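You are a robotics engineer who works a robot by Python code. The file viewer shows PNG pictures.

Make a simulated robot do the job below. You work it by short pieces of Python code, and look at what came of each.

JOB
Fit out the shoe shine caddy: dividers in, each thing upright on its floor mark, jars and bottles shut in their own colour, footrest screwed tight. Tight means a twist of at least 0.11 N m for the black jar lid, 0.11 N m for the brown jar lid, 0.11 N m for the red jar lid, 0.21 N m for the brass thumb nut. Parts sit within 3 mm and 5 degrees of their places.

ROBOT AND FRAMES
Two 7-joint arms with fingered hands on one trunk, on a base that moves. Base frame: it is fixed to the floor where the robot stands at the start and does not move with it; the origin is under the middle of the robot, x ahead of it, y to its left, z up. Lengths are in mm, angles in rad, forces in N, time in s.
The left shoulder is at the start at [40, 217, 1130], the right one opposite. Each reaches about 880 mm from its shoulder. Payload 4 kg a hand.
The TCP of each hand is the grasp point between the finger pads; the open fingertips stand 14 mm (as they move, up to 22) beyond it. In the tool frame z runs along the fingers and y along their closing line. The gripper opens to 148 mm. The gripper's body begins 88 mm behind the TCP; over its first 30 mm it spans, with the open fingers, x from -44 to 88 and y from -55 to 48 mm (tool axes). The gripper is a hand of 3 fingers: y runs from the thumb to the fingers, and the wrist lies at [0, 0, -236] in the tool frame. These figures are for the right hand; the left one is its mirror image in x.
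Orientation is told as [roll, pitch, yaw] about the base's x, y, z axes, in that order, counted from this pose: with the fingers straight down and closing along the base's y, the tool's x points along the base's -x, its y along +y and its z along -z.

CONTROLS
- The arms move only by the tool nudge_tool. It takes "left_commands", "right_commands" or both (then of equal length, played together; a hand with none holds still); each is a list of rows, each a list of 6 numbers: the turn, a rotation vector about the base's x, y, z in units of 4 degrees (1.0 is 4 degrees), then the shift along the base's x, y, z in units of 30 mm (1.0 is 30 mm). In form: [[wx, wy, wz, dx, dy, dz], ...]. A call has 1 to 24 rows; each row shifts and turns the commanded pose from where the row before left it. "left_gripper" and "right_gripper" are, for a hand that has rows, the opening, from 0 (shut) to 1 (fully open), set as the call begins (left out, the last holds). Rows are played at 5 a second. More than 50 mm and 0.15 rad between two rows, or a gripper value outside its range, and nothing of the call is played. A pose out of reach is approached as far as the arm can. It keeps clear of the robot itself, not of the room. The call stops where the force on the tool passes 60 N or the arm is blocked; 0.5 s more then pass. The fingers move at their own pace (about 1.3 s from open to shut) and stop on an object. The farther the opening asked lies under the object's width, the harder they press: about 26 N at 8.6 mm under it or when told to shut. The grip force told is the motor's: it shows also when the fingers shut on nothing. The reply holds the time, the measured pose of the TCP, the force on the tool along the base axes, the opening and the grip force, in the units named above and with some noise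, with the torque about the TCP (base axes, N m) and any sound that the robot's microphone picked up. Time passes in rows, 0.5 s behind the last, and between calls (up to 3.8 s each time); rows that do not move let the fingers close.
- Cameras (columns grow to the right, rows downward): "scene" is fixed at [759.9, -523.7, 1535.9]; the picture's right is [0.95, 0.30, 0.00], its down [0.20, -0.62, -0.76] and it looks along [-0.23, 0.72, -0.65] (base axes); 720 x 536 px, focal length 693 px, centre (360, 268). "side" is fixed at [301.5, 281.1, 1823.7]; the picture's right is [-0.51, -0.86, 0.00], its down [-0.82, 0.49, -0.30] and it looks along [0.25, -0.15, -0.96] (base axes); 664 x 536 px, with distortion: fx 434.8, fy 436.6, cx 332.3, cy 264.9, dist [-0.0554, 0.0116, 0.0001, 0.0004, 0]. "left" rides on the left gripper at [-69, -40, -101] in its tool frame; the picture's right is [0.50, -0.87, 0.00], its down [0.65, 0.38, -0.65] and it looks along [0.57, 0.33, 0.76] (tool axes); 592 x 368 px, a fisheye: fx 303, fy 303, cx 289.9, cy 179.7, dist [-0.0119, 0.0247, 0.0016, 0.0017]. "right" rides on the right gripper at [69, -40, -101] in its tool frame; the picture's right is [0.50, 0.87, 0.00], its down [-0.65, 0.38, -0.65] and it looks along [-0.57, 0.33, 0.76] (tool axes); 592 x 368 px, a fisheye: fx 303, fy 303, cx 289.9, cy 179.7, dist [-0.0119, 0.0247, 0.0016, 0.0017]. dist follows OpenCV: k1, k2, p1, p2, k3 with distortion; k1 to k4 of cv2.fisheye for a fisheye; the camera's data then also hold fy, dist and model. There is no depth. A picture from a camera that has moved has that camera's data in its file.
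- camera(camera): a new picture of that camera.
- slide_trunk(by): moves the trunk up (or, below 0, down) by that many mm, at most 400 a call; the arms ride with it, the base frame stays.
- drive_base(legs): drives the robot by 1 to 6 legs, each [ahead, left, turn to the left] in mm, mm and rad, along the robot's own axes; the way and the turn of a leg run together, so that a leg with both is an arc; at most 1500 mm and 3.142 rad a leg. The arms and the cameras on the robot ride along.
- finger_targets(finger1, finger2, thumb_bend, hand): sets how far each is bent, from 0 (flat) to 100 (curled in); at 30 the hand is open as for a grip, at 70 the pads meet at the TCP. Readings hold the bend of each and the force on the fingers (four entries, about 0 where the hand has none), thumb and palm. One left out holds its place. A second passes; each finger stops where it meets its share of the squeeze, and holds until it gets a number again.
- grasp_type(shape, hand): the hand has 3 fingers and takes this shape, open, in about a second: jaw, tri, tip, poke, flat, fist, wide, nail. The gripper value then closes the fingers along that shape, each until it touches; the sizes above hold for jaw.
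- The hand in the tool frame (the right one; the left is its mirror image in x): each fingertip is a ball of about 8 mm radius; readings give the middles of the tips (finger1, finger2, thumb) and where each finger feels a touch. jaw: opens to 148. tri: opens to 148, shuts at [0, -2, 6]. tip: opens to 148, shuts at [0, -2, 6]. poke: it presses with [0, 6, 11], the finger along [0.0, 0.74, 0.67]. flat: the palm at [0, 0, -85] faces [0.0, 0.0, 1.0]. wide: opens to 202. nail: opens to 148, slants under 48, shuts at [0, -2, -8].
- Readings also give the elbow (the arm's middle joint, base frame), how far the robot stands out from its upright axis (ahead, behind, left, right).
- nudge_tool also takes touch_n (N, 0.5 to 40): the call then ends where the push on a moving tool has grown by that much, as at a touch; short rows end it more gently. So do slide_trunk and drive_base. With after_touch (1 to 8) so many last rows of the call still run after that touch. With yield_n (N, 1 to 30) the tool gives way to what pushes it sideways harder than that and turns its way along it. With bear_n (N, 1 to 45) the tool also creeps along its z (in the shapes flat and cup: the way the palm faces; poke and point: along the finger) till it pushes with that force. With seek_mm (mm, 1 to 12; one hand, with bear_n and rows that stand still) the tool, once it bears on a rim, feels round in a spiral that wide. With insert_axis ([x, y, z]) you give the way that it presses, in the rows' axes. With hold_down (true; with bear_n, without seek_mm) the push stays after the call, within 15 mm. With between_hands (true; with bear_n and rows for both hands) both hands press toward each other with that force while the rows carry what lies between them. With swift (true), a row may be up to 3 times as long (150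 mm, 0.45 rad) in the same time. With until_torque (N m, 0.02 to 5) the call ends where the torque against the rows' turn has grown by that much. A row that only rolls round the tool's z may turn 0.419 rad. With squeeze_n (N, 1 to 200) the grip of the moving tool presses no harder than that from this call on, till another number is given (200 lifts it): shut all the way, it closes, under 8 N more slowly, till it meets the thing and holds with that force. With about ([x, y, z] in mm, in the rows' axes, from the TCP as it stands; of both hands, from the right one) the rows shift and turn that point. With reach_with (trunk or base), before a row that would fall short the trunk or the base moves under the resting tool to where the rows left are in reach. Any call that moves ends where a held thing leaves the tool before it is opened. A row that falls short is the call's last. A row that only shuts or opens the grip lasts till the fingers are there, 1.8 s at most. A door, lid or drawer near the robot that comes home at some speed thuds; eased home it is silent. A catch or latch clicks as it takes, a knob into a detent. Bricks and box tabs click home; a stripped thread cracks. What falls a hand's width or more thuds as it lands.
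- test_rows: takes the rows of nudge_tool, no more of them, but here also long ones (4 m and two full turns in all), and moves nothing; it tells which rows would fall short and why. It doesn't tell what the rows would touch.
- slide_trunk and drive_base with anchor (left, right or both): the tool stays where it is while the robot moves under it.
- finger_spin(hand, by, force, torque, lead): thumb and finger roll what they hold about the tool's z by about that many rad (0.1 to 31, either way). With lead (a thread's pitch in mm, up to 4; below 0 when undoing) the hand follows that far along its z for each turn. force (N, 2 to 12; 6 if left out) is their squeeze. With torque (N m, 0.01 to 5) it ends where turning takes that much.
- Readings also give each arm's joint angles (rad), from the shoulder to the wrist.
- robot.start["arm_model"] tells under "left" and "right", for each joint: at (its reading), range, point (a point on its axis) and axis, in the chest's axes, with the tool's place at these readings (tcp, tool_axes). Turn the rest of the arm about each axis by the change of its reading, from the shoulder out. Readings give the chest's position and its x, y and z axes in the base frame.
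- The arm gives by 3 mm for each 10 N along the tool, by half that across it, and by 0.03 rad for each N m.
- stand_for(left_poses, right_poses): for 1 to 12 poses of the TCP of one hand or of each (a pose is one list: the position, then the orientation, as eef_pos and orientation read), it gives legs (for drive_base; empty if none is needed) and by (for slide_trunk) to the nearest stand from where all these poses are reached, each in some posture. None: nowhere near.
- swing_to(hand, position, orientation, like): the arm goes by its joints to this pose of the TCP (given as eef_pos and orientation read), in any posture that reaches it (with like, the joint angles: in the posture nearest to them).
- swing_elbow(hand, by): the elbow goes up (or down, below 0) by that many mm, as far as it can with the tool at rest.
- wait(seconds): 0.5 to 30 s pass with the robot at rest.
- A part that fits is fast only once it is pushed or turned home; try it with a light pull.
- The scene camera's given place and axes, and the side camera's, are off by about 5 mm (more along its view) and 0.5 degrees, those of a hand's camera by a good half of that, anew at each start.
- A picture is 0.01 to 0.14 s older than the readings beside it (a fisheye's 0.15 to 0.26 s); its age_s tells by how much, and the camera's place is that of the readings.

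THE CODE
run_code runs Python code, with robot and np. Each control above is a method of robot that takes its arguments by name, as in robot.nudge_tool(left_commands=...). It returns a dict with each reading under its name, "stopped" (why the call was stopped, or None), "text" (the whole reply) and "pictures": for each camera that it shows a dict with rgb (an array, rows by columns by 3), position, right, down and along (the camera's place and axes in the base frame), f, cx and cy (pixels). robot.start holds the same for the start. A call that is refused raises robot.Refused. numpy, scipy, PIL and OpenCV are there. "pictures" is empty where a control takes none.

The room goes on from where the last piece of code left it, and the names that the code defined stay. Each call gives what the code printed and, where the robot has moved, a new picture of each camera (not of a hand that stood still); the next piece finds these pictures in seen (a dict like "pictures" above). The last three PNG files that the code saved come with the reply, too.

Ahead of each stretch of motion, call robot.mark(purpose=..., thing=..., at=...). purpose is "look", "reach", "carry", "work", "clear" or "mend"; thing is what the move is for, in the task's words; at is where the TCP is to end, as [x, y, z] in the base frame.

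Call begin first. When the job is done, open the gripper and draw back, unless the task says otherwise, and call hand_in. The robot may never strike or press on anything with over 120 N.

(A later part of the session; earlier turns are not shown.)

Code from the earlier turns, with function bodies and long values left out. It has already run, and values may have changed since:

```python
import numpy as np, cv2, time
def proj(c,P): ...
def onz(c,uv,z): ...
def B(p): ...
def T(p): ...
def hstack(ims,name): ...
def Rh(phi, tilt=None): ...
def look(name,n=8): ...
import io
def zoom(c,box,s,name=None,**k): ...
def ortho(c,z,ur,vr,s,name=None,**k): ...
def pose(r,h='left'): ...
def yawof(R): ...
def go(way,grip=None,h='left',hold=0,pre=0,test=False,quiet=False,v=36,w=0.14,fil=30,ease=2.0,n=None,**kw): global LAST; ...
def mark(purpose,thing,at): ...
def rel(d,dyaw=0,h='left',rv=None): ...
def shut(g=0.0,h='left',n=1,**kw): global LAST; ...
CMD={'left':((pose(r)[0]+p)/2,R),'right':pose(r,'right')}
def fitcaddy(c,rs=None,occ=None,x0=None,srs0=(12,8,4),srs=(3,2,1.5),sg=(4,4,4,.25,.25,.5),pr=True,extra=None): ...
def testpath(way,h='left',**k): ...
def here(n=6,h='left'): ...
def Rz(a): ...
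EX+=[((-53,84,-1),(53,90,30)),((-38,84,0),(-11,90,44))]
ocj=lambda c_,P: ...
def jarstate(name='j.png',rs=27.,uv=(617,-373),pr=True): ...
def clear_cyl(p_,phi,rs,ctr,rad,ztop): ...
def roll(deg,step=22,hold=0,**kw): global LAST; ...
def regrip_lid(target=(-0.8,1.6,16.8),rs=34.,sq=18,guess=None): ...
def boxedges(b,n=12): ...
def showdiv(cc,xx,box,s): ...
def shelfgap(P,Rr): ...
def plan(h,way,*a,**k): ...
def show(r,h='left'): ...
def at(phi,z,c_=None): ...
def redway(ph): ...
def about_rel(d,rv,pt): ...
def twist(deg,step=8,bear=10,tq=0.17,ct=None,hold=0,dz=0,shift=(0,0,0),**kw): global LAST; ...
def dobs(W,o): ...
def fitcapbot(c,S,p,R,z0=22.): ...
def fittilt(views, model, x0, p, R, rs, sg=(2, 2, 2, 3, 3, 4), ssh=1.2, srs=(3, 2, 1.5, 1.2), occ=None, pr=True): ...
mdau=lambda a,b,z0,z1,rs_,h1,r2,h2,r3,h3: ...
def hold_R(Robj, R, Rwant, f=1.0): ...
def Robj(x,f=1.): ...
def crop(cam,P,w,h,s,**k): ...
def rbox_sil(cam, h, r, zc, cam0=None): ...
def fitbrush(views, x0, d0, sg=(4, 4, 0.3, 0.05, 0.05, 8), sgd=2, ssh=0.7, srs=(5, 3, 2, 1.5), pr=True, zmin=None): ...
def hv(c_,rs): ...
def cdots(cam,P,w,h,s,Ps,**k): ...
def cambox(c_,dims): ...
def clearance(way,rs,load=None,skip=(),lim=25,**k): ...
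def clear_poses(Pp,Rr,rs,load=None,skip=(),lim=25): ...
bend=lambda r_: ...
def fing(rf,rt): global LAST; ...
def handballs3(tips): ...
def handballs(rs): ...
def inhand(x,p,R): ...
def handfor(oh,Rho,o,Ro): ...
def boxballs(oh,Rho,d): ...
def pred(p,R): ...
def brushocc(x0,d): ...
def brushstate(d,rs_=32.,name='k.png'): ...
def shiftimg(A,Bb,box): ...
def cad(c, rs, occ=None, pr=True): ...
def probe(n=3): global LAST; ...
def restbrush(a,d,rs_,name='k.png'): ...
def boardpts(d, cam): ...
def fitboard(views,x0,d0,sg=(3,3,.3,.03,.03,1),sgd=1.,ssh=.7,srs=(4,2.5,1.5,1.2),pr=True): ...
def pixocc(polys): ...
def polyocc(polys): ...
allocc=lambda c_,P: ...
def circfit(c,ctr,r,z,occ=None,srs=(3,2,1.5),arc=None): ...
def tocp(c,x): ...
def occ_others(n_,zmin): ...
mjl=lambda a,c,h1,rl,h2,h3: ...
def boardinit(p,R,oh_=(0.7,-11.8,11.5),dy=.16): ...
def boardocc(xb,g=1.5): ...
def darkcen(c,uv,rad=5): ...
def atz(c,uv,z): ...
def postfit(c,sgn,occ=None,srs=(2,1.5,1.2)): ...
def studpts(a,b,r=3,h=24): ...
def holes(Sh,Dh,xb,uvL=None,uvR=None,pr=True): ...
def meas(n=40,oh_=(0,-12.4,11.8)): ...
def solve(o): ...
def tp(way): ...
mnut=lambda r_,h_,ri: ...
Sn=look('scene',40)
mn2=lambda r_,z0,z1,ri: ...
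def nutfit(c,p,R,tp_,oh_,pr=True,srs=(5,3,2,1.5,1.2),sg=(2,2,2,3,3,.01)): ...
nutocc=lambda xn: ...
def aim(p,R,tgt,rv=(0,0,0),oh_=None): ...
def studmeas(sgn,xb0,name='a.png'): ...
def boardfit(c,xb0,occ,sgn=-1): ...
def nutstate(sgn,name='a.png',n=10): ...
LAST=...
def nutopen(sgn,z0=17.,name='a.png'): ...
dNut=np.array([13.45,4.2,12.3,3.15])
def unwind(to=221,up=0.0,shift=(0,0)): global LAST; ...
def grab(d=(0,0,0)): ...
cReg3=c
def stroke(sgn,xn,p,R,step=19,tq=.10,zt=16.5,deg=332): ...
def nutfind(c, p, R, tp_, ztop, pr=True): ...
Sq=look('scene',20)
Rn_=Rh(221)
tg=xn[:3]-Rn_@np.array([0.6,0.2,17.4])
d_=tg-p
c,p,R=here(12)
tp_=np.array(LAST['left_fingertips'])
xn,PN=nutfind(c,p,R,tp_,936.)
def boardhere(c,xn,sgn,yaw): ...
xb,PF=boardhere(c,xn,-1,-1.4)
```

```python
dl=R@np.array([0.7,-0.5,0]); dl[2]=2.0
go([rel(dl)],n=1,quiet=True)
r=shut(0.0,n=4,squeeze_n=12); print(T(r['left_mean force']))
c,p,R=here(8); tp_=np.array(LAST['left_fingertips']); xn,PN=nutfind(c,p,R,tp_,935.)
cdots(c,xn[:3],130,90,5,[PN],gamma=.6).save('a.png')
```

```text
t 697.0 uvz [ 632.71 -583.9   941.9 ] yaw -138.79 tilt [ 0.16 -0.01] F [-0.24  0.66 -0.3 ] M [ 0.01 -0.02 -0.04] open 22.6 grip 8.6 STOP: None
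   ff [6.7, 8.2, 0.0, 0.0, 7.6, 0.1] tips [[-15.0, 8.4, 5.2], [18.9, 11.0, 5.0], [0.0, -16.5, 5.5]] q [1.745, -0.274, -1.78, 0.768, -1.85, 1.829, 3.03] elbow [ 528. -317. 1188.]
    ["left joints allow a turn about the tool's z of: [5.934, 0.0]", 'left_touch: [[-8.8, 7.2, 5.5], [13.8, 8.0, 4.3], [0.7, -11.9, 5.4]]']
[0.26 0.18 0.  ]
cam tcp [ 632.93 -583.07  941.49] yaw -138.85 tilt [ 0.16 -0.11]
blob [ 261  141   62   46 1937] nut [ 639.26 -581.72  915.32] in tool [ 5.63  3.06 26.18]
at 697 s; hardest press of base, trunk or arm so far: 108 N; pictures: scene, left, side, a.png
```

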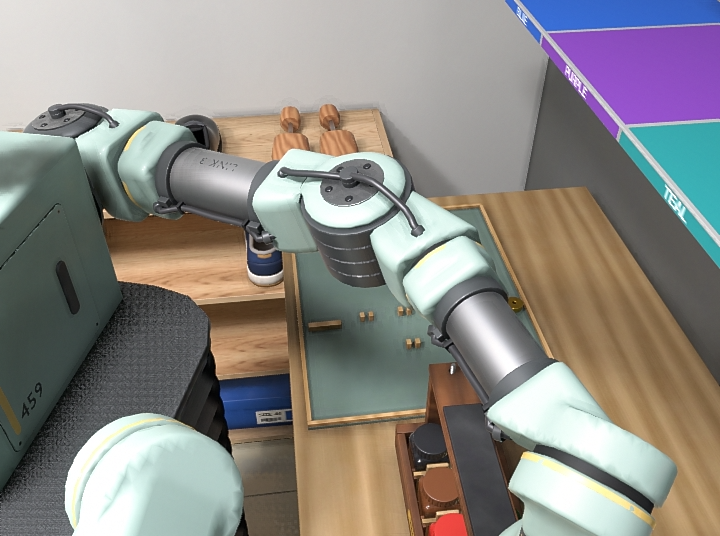

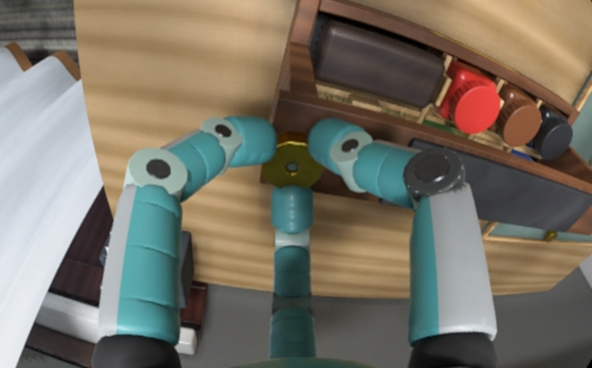

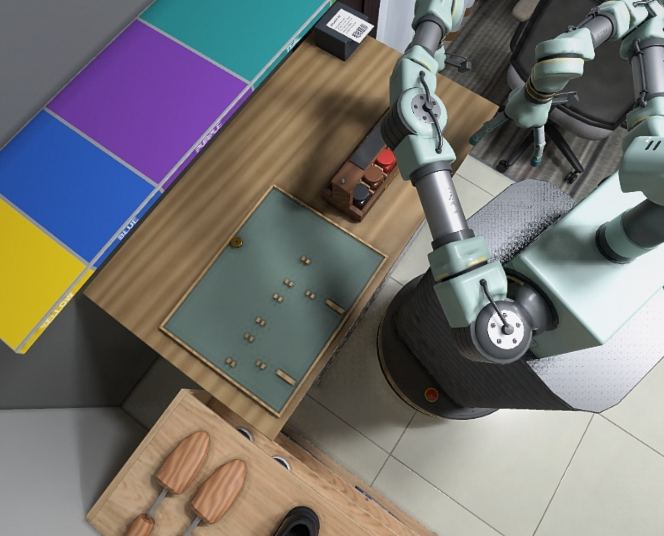

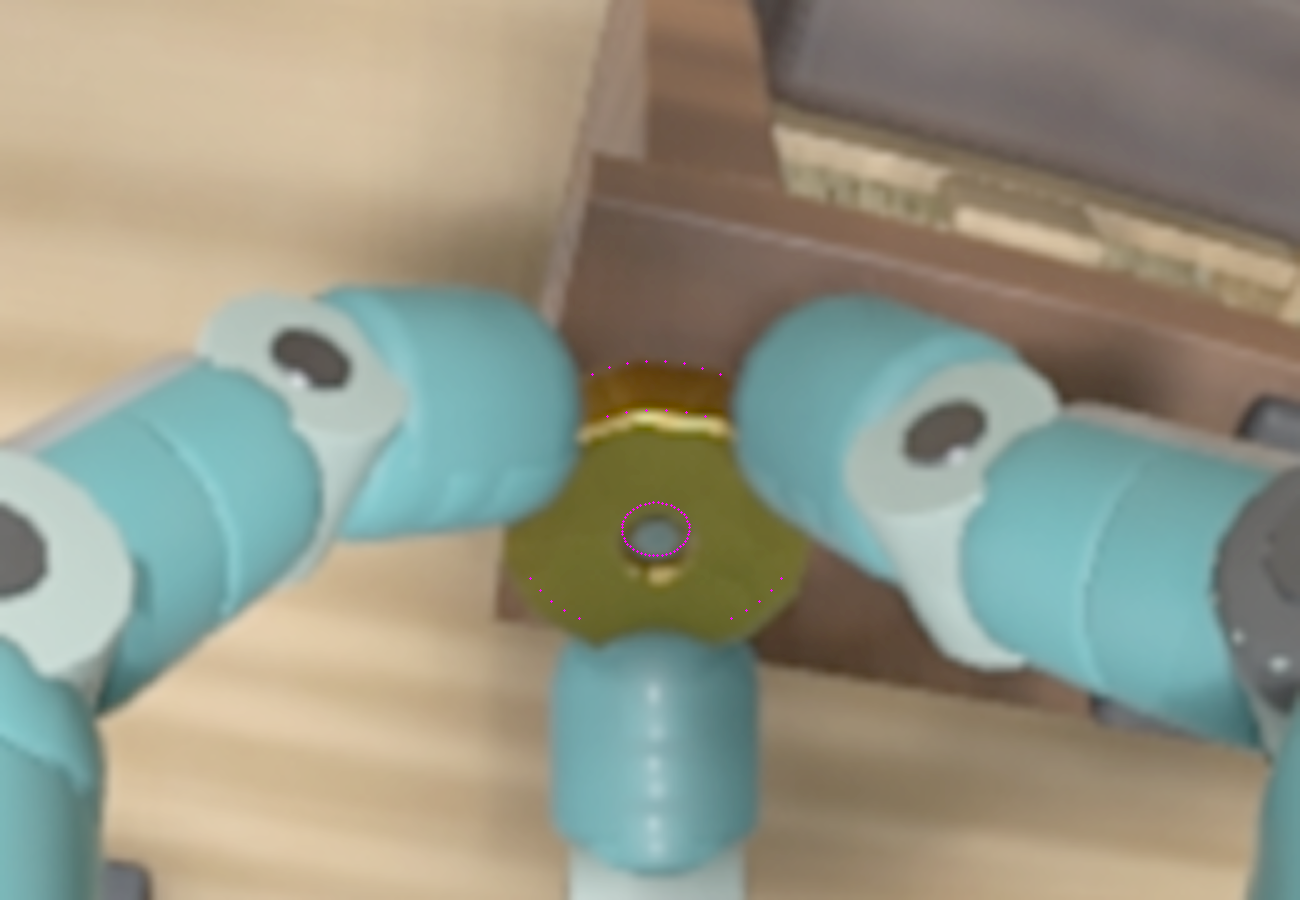

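```python
lidt=np.array([1.5,0.7,10.])
r=twist(166,step=11,bear=0,tq=0.09)
F=T(r['left_ft_force'])
if not r['stopped'] and np.hypot(*F[:2])<4:
    r=twist(166,step=11,bear=0,tq=0.09)
c=look('left',8); zoom(c,(200,90,400,230),6,gamma=.6).save('a.png')
```

```text
t 698.1 uvz [ 631.62 -581.74  943.3 ] yaw -155.92 tilt [-0.09  0.34] F [-1.08  1.72  0.8 ] M [-0.01 -0.    0.11] open 21.6 grip 11.6 STOP: stopped in row 4 (left hand): the torque grew by the amount asked; the commanded pose is now the measured one
   ff [8.6, 10.6, 0.0, 0.0, 11.1, 0.0] tips [[-13.6, 7.7, 4.7], [19.6, 11.0, 5.9], [-0.4, -15.8, 5.2]] q [1.752, -0.278, -1.799, 0.764, -1.826, 1.822, 2.731] elbow [ 529. -319. 1188.]
    ["left joints allow a turn about the tool's z of: [5.585, -0.349]", 'left_touch: [[-9.5, 6.1, 4.7], [14.0, 8.2, 6.1], [2.3, -10.3, 5.4]]']
at 698 s; hardest press of base, trunk or arm so far: 108 N; pictures: scene, left, side, a.png
```

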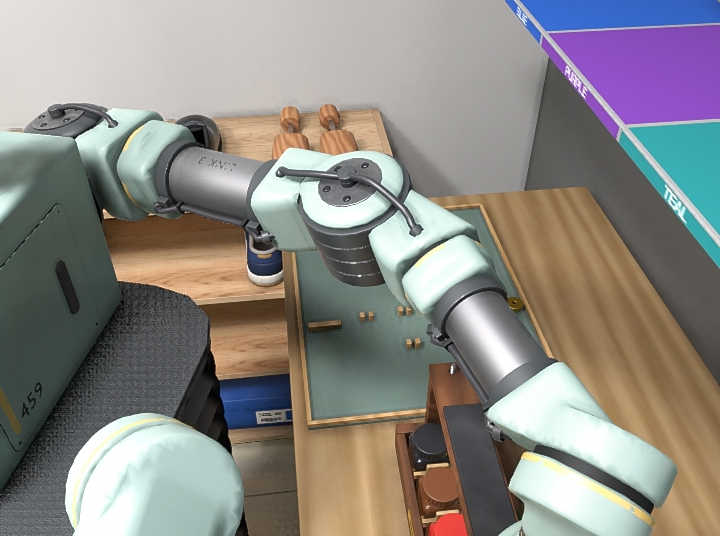

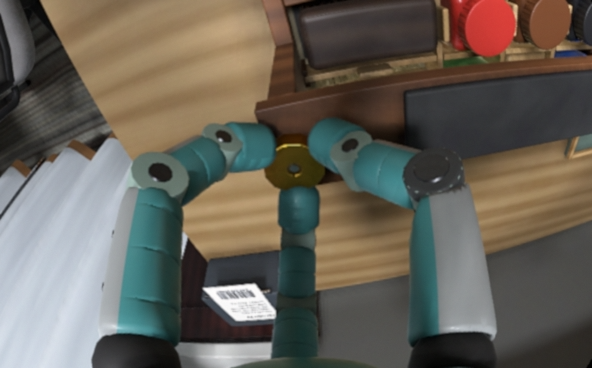

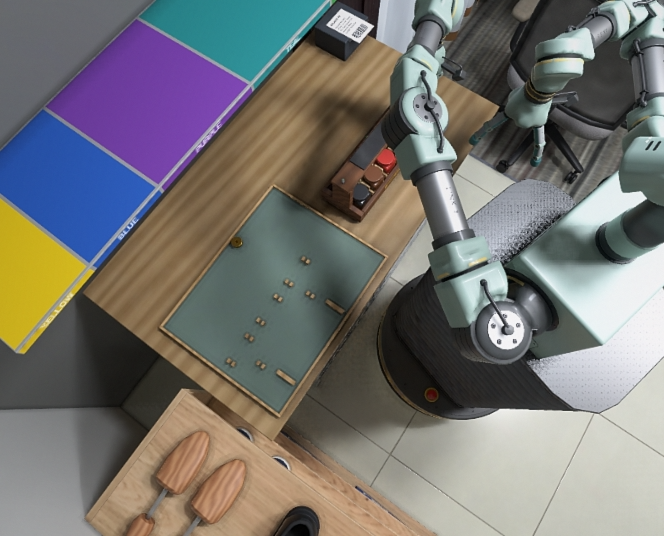

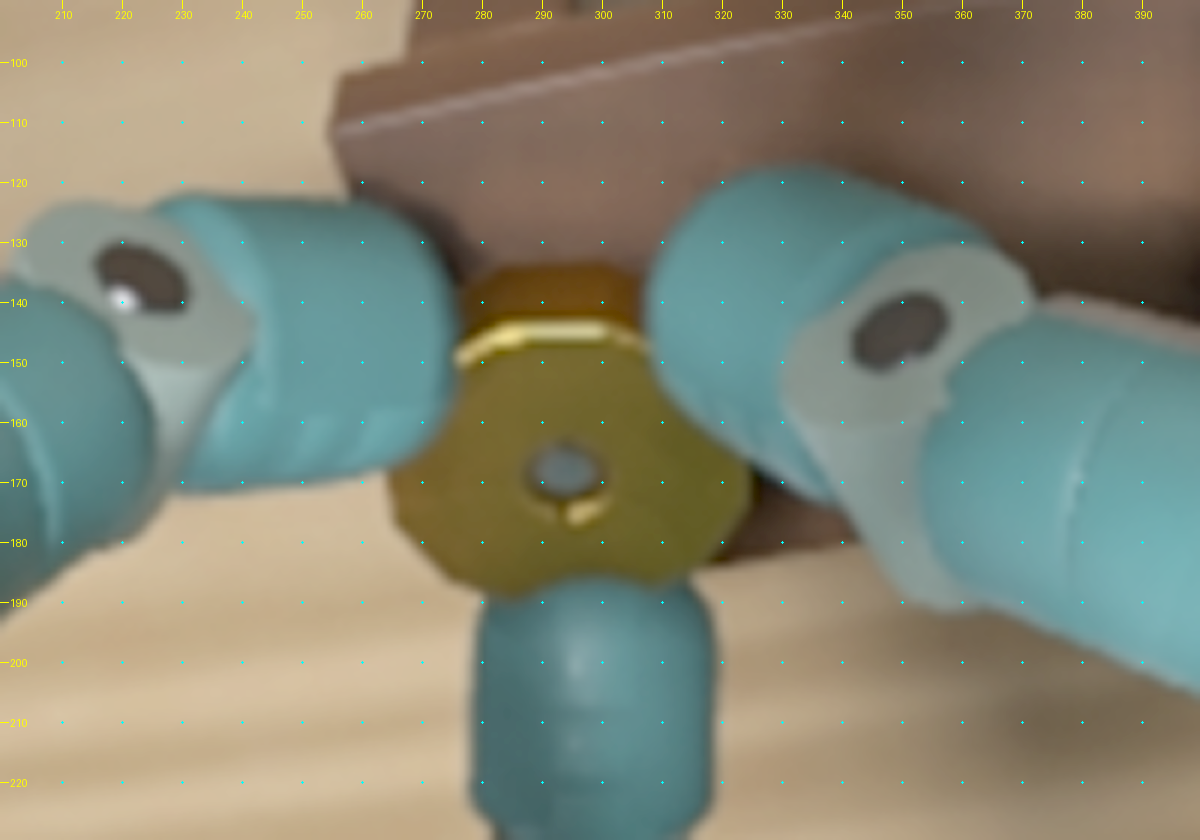

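```python
def tstep(deg,step=3,tq=None,gain=.3,sq=None,Fprev=None,bear=0):
    global LAST
    F=T(LAST['left_mean force']) if 'left_mean force' in LAST else T(LAST['left_ft_force'])
    sh=np.clip(gain*F[:2],-1.5,1.5)*(np.hypot(*F[:2])>1.2)
    kw={} if sq is None else dict(squeeze_n=sq,left_gripper=0.0)
    import contextlib
    with contextlib.redirect_stdout(io.StringIO()): r=twist(deg,step=step,bear=bear,tq=tq,hold=2,shift=(sh[0],sh[1],0),**kw)
    p_,R_=pose(r); F=T(r['left_mean force']) if 'left_mean force' in r else T(r['left_ft_force'])
    print('yaw %.1f'%yawof(R_),'p',p_,'F',F.round(1),'M',T(r['left_wrist_torque']).round(2),'ff',[r['left_finger forces'][i] for i in (0,1,4)],'tips',r['left_fingertips'],'touch',r.get('left_touch'),(r['stopped'] or '')[:60],[l for l in r['text'].split('\n') if 'sound' in l or 'heard' in l])
    return r
cT0=c
r=tstep(6,tq=.12,sq=17)
if not r['stopped']: r=tstep(9,tq=.12)
c=look('left',8); hstack([zoom(cT0,(230,100,370,220),5,gamma=.6),zoom(c,(230,100,370,220),5,gamma=.6)],'a.png')
```

```text
yaw -161.7 p [ 630.  -581.2  942.1] F [ 2.1  0.5 -0. ] M [-0.03 -0.04  0.13] ff [11.8, 18.5, 14.7] tips [[-13.2, 9.5, 4.9], [20.8, 9.8, 5.1], [-0.4, -15.8, 5.2]] touch [[-7.5, 6.4, 5.0], [15.6, 7.7, 4.9], [3.2, -10.7, 5.9]]  []
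yaw -169.8 p [ 631.29 -582.47  942.4 ] F [-2.   1.5 -0.1] M [-0.05  0.02  0.25] ff [13.2, 18.2, 16.4] tips [[-12.8, 8.2, 5.2], [19.3, 9.5, 5.3], [-0.4, -15.8, 5.2]] touch [[-9.1, 5.8, 5.4], [15.0, 8.4, 4.8], [2.5, -10.7, 5.6]] stopped in row 5 (left hand): the torque grew by the amount  []
at 702 s; hardest press of base, trunk or arm so far: 108 N; pictures: scene, left, side, a.png
```

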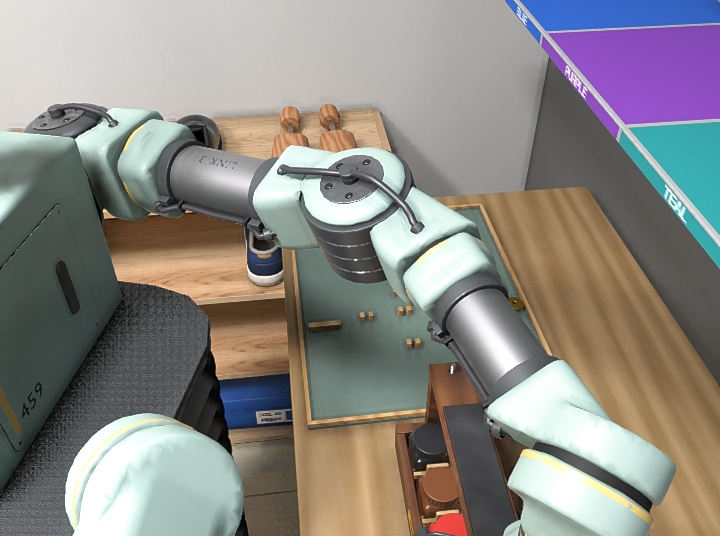

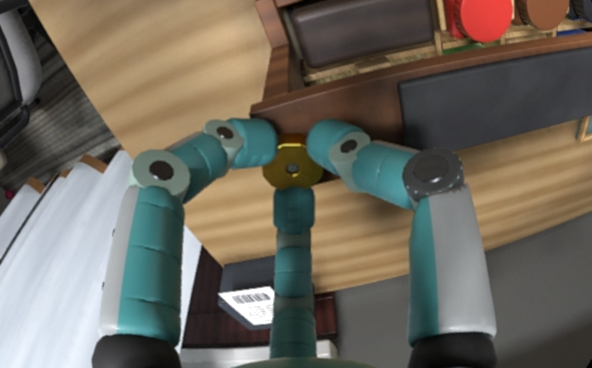

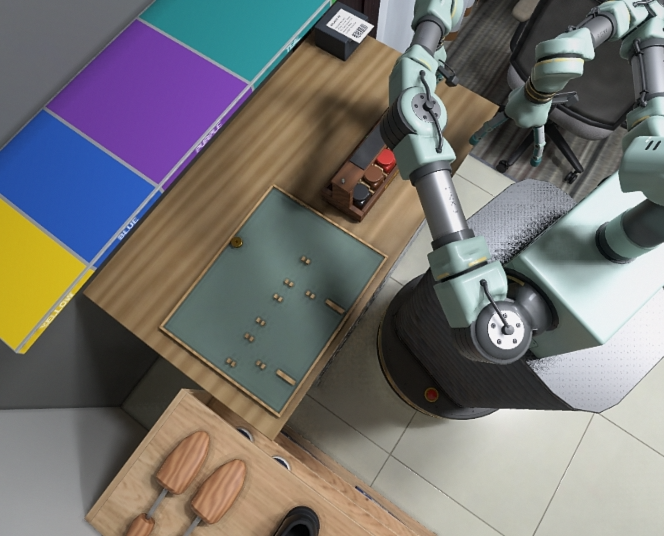

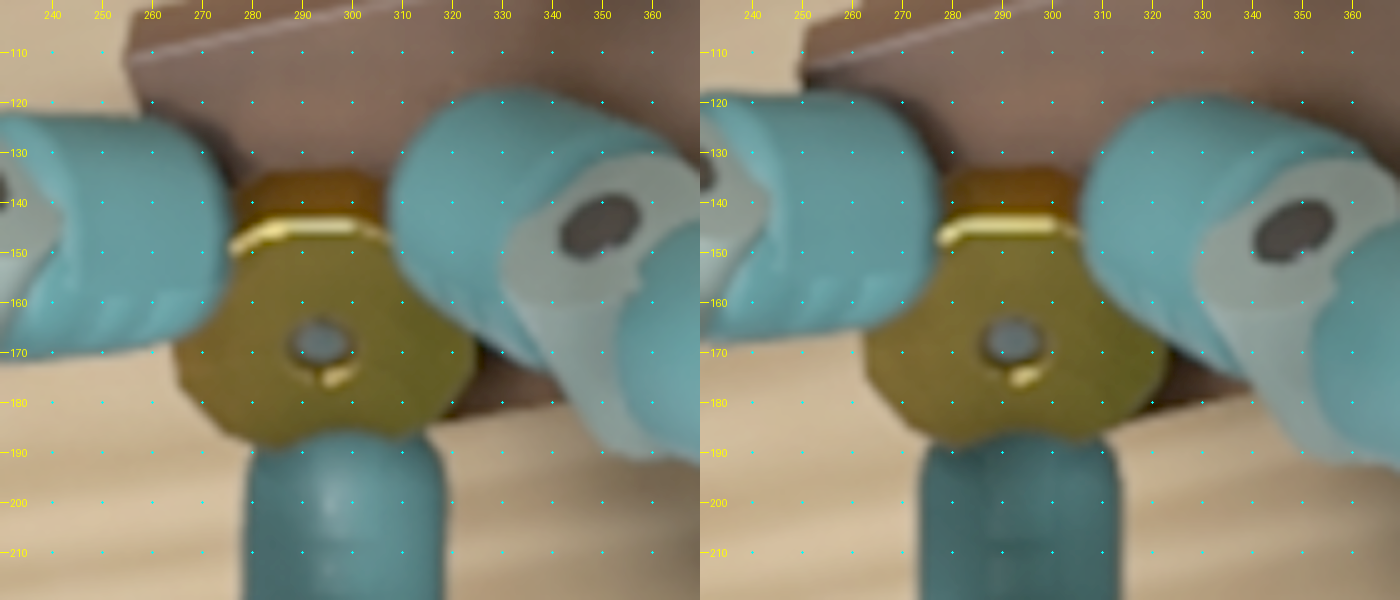

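```python
r=tstep(6,step=2,tq=.09)
r=robot.wait(seconds=0.5); LAST=r; print(T(r['left_mean force']),T(r['left_wrist_torque']),r['left_touch'],r['left_finger forces'])
c2_=look('left',8); hstack([zoom(c,(230,100,370,220),5,gamma=.6),zoom(c2_,(230,100,370,220),5,gamma=.6)],'a.png')
```

```text
yaw -175.5 p [ 630.75 -581.    942.9 ] F [ 0.9  0.3 -0. ] M [-0.03 -0.01  0.31] ff [13.4, 19.6, 16.5] tips [[-12.8, 8.2, 5.2], [19.9, 9.6, 5.0], [0.0, -14.4, 5.0]] touch [[-9.7, 6.1, 5.0], [15.1, 9.0, 5.3], [1.6, -10.8, 4.4]]  []
[ 0.97  0.38 -0.04] [-0.03 -0.01  0.28] [[-8.7, 5.4, 5.6], [14.9, 8.7, 5.4], [2.2, -10.9, 5.7]] [13.4, 19.7, 0.1, 0.1, 16.4, 0.0]
at 704 s; hardest press of base, trunk or arm so far: 108 N; pictures: scene, left, side, a.png
```

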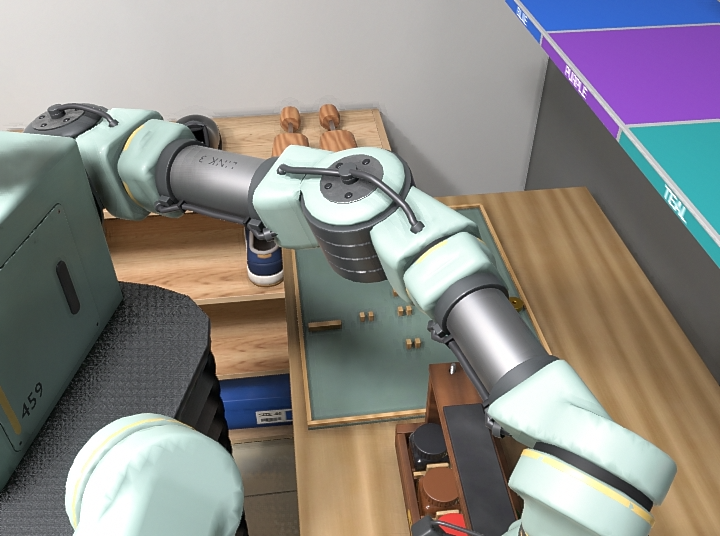

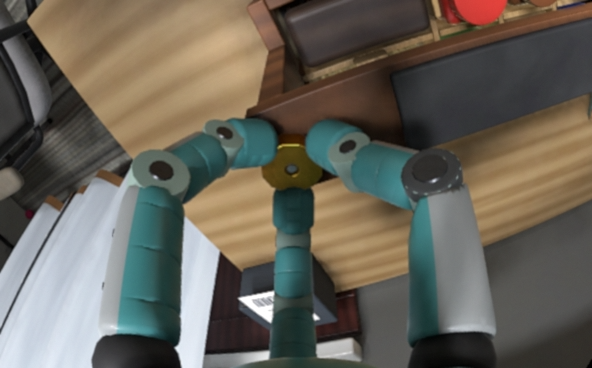

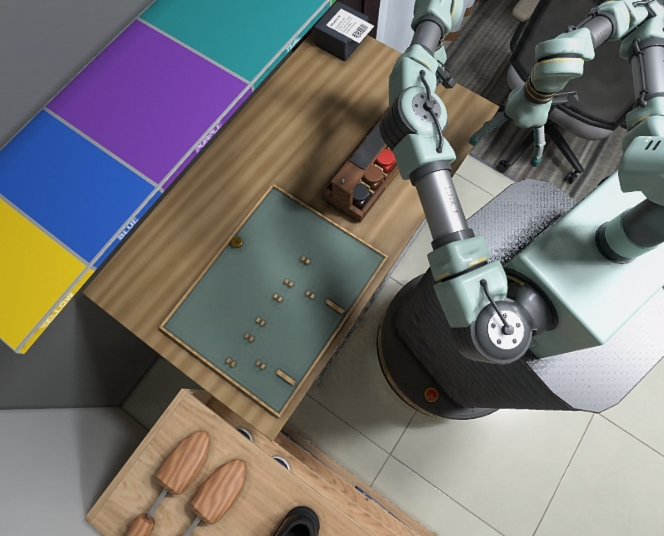

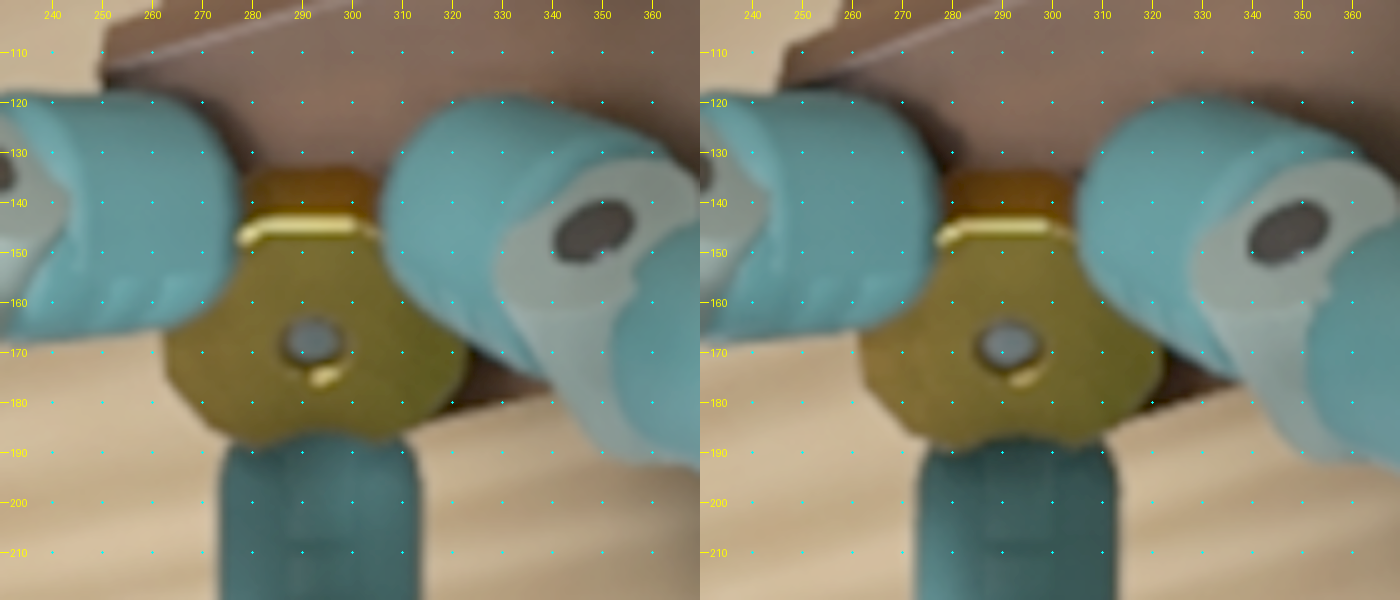

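```python
mark('clear','brass thumb nut',[634,-575,975])
r=shut((2*26-16)/148); CMD['left']=pose(r)
RB=Rh(150)
way=[rel([0,0,22]),(np.array([645,-540,978.]),Rh(180)),(np.array([682,-340,976.]),Rh(168)),(np.array([700,-225,955.]),Rh(158)),(np.array([758,-105,862.]),RB),(np.array([806,-48,838.]),RB),(np.array([806,-48,821.]),RB)]
clearance(way,[26,26,26],lim=40,fil=30); testpath(way)
assert LAST['left_gripper_width']>31 and max(LAST['left_finger forces'])<1
mark('reach','brass thumb nut',[807,-48,806])
go(way,fil=30,hold=5)
cN2,p,R=here(12); tp_=np.array(LAST['left_fingertips'])
xn,PP=fittilt([cN2],mn2(*dNut),np.r_[808,-48,783.8,0,0,0.],p,R,tp_,sg=(3,3,1.5,.1,.1,.01),srs=(6,4,3,2,1.5))
hstack([cdots(cN2,xn[:3],90,70,5,[PP[0]],gamma=.6),ortho(cN2,xn[2],(775,845),(-85,-10),10,gamma=.7)],'a.png')
```

```text
t 705.6 uvz [ 630.58 -581.14  943.  ] yaw -175.92 tilt [-0.25  0.33] F [ 0.44  0.24 -0.5 ] M [0.   0.03 0.04] open 36.4 grip 0.0 STOP: None
   ff [0.0, 0.0, 0.1, 0.0, 0.1, 0.0] tips [[-21.8, 13.5, 6.5], [22.8, 12.5, 5.5], [0.0, -25.3, 6.8]] q [1.759, -0.271, -1.813, 0.777, -1.803, 1.812, 2.388] elbow [ 528. -320. 1191.]
    ["left joints allow a turn about the tool's z of: [5.236, -0.698]"]
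shelf 82 {'postL': (35.3, [695.0, -260.0, 961.0]), 'postR': (16.6, [631.0, -581.0, 943.0]), 'studL': (21.2, [693.0, -271.0, 963.0]), 'studR': (4.9, [631.0, -581.0, 943.0])}
6 every row is in reach
t 711.7 uvz [805.96 -49.34 820.3 ] yaw 149.92 tilt [-0.2  -0.35] F [-0.11 -0.72  0.4 ] M [-0.03 -0.01  0.01] open 36.3 grip 0.1 STOP: None
   ff [0.0, 0.0, 0.0, 0.0, 0.0, 0.1] tips [[-21.8, 13.5, 6.5], [21.3, 12.5, 5.9], [-0.2, -25.6, 6.4]] q [1.642, 0.871, -1.979, 1.204, -1.822, 1.491, 1.21] elbow [ 565.   77. 1139.]
    ["left joints allow a turn about the tool's z of: [4.189, -1.745]"]
cam tcp [805.72 -49.69 820.84] yaw 149.84 tilt [-0.25 -0.42]
edges [115] median px 0.17
at [806.81 -46.45 784.57] tilt [ 0.01 -0.05] yaw 0.0 shift [] tool [-0.68 -3.66 36.24] sd [0.13 0.22 0.38 0.1  0.1  0.01]
at 712 s; hardest press of base, trunk or arm so far: 108 N; pictures: scene, left, side, a.png
```

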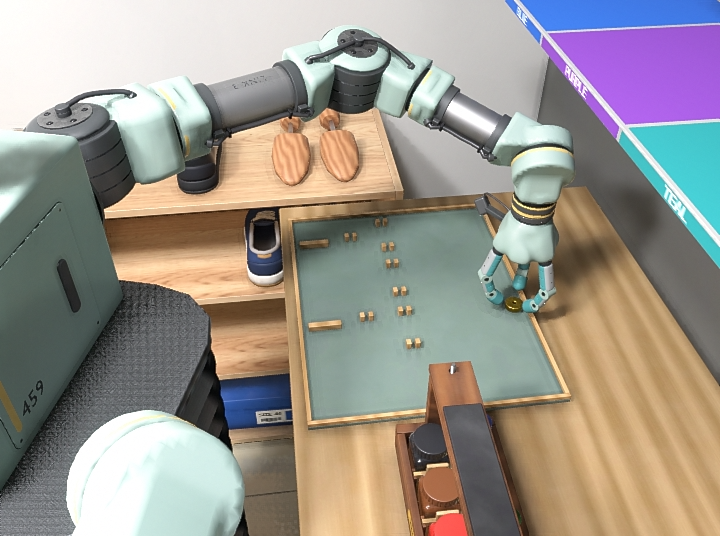

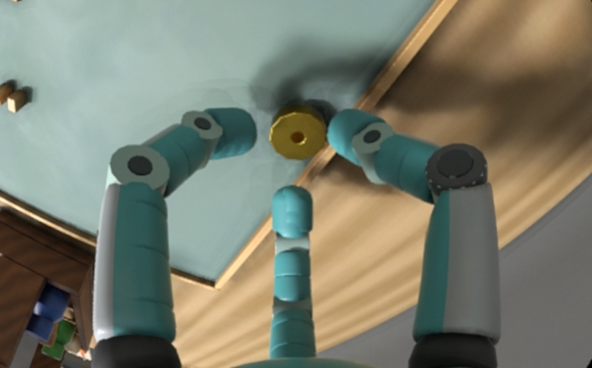

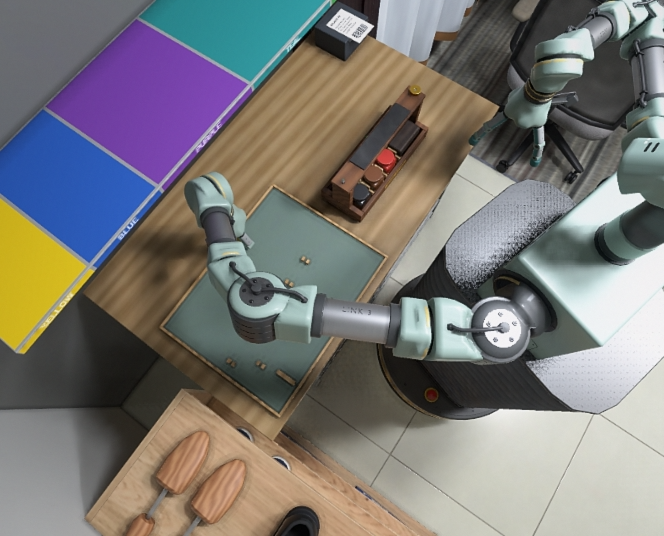

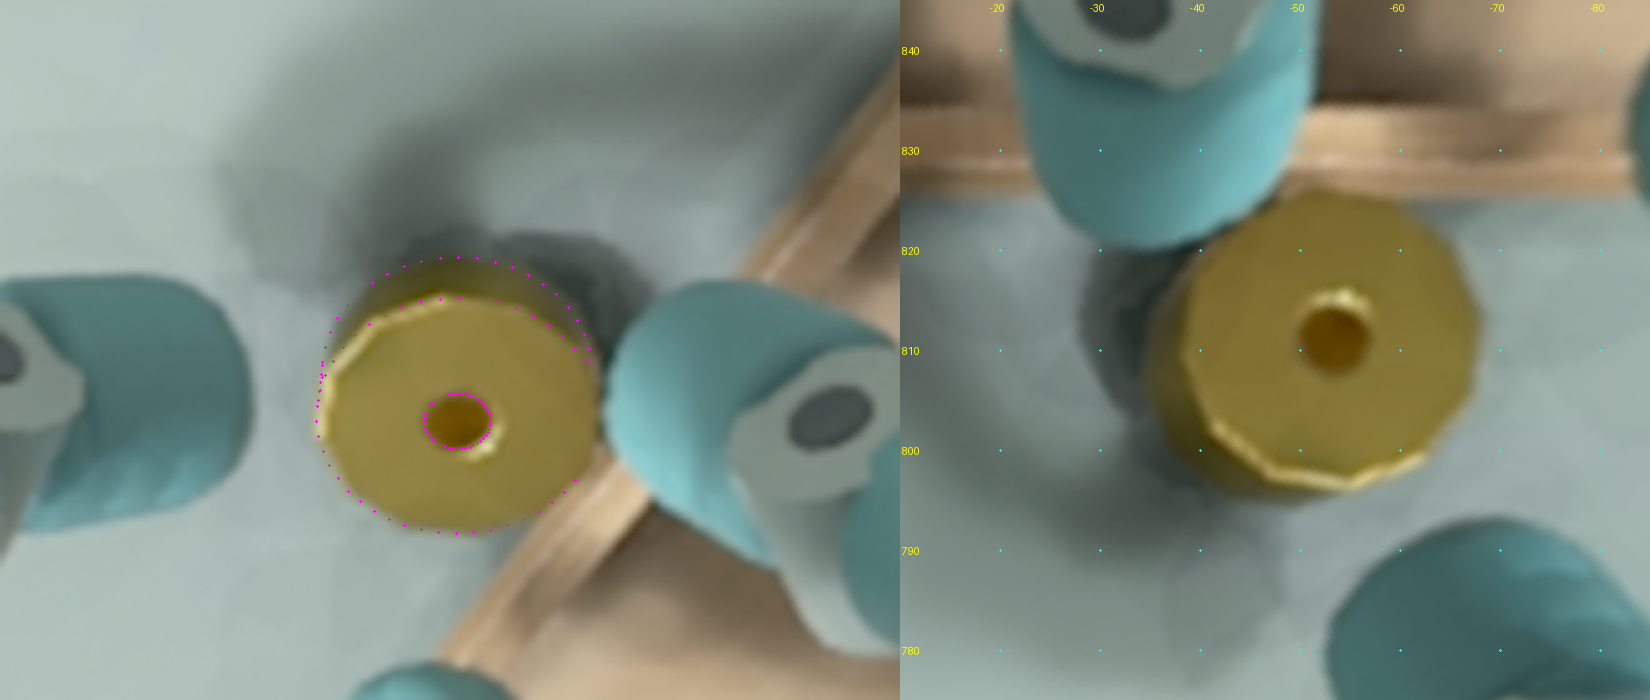

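```python
CMD['left']=((p+pose(LAST)[0])/2,R)
Rn_=Rh(150); tg=xn[:3]-Rn_@np.array([0.0,0.0,18.6])+[-2.6,0,0]; d_=tg-p; print(d_)
P0_=CMD['left'][0]
go([(P0_+d_*[1,1,0]+[0,0,-5],Rn_)],grip=(2*24-16)/148,n=2,hold=2,quiet=True)
c,p,R=here(8); tp_=np.array(LAST['left_fingertips'])
xn,PP=fittilt([c],mn2(*dNut),np.r_[xn[:3],0,0,0.],p,R,tp_,sg=(3,3,1.5,.1,.1,.01),srs=(6,4,3,2,1.5),pr=False); d_=xn[:3]-R@np.array([0,0,18.6])+[-2.6,0,0]-p; print(d_,tp_)
assert np.abs(d_[:2]).max()<3
go([rel([d_[0],d_[1],-2]),rel(d_)],v=2,ease=0,fil=0,hold=2,touch_n=2.5)
c,p,R=here(8); tp_=np.array(LAST['left_fingertips'])
xn,PP=fittilt([c],mn2(*dNut),np.r_[xn[:3],0,0,0.],p,R,tp_,sg=(3,3,1.5,.1,.1,.01),srs=(6,4,3,2,1.5))
cdots(c,xn[:3],90,70,6,[PP[0]],gamma=.6).save('a.png')
```

```text
[ -1.51   3.24 -17.67]
cam tcp [804.87 -45.08 814.62] yaw 149.79 tilt [0.27 0.14]
[ -0.76  -0.59 -12.48] [[-19.8  11.6   6.5]
 [ 20.   11.7   6. ]
 [ -0.6 -23.7   5.9]]
t 714.8 uvz [804.86 -45.07 801.5 ] yaw 149.87 tilt [0.24 0.19] F [0.57 0.28 0.4 ] M [ 0.02  0.02 -0.02] open 31.3 grip 0.0 STOP: None
   ff [0.0, 0.1, 0.1, 0.0, 0.0, 0.0] tips [[-20.7, 12.5, 5.9], [20.8, 11.4, 6.2], [-0.6, -23.7, 5.9]] q [1.602, 0.873, -1.972, 1.201, -1.829, 1.447, 1.229] elbow [ 565.   74. 1132.]
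    ["left joints allow a turn about the tool's z of: [4.189, -1.745]"]
cam tcp [806.6  -45.51 802.89] yaw 149.86 tilt [0.28 0.17]
edges [108] median px 0.25
at [808.81 -45.8  785.02] tilt [ 0.   -0.05] yaw -0.0 shift [] tool [ 2.01 -0.76 17.87] sd [0.15 0.26 0.38 0.1  0.1  0.01]
at 715 s; hardest press of base, trunk or arm so far: 108 N; pictures: scene, left, side, a.png
```

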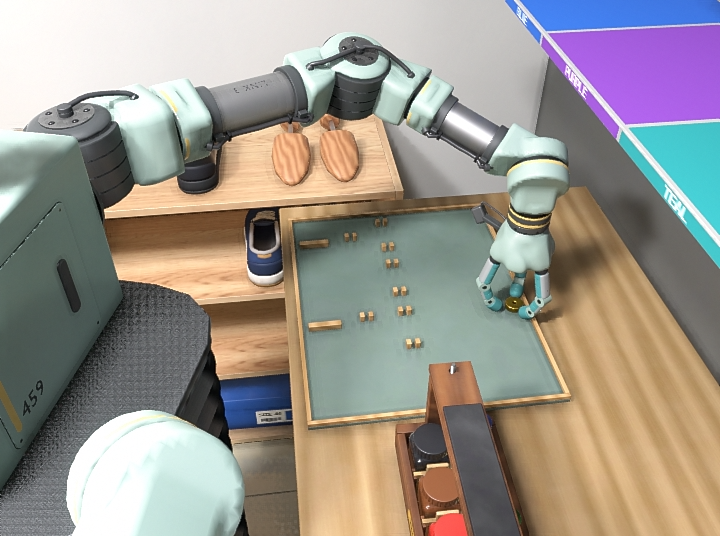

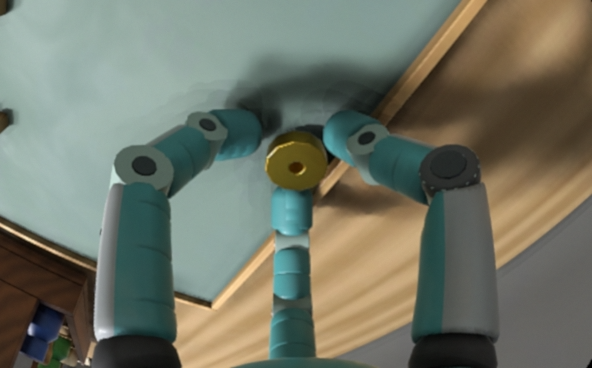

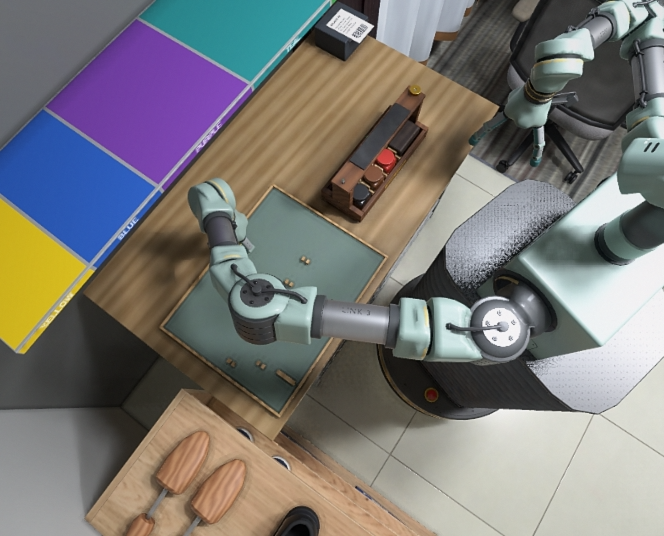

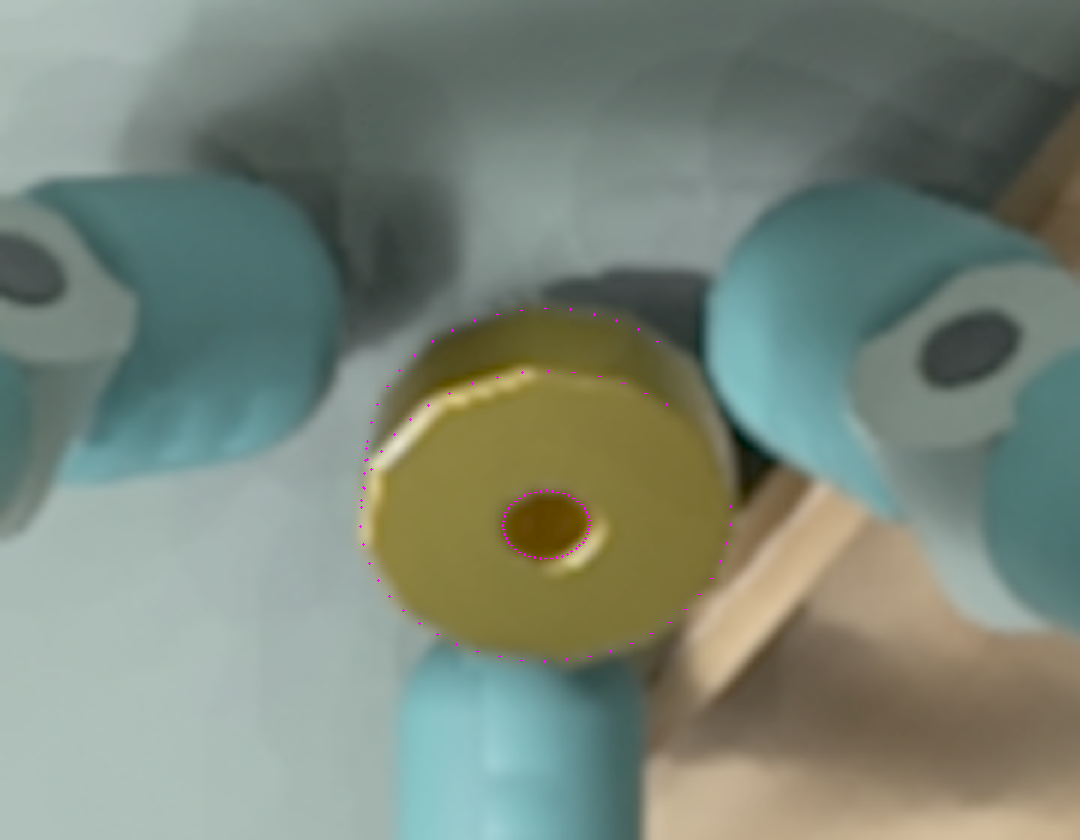

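```python
go([rel([0.6,0,0.3])],grip=0.0,n=1,hold=5,squeeze_n=14)
mark('carry','brass thumb nut',[643,-277,942])
go([rel([-1,0,7]),rel([-6,0,18])],v=6,ease=0,fil=2,hold=1)
c,p,R=here(12); tp_=np.array(LAST['left_fingertips']); cNl2=c
xn,PN=nutfit(c,p,R,tp_,(0.8,0,17.8))
cdots(c,xn[:3],70,70,7,[PN],gamma=.6).save('a.png')
Sq=look('scene',30); pl2,sdl,Pl_=None,None,None
zoom(Sq,(420,350,480,400),14,gamma=.8).save('b.png')
```

```text
t 716.8 uvz [805.12 -44.75 801.6 ] yaw 149.87 tilt [0.24 0.19] F [-0.4   0.08  0.4 ] M [-0.   -0.01 -0.02] open 20.8 grip 11.5 STOP: None
   ff [8.2, 10.7, 0.1, 0.0, 10.2, 0.1] tips [[-15.1, 8.0, 5.5], [17.2, 10.3, 5.9], [0.4, -18.2, 5.7]] q [1.604, 0.873, -1.972, 1.201, -1.829, 1.447, 1.227] elbow [ 565.   74. 1132.]
    ["left joints allow a turn about the tool's z of: [4.189, -1.745]", 'left_touch: [[-9.8, 7.2, 5.2], [13.2, 6.9, 6.5], [0.1, -13.9, 5.3]]']
t 718.1 uvz [800.   -45.79 822.1 ] yaw 149.87 tilt [0.24 0.19] F [-0.1   0.27 -0.5 ] M [ 0.   -0.01 -0.05] open 20.8 grip 14.5 STOP: None
   ff [11.1, 15.0, 0.0, 0.0, 13.4, 0.0] tips [[-13.6, 8.8, 5.1], [17.2, 10.3, 5.9], [-0.6, -17.0, 6.5]] q [1.649, 0.899, -1.981, 1.258, -1.848, 1.484, 1.243] elbow [ 561.   89. 1141.]
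    ["left joints allow a turn about the tool's z of: [4.189, -1.745]", 'left_touch: [[-8.7, 6.9, 5.0], [13.0, 7.8, 5.8], [1.3, -12.4, 5.9]]']
cam tcp [799.38 -46.06 820.67] yaw 149.93 tilt [0.27 0.1 ]
edges [83] median px 0.23
at [800.07 -45.75 803.51] tilt [1.63 0.7 ] yaw 0.0 shift [] tool [ 0.39 -0.55 17.16] sd [0.33 0.49 0.58 0.71 0.78 0.01]
at 718 s; hardest press of base, trunk or arm so far: 108 N; pictures: scene, left, side, a.png, b.png
```

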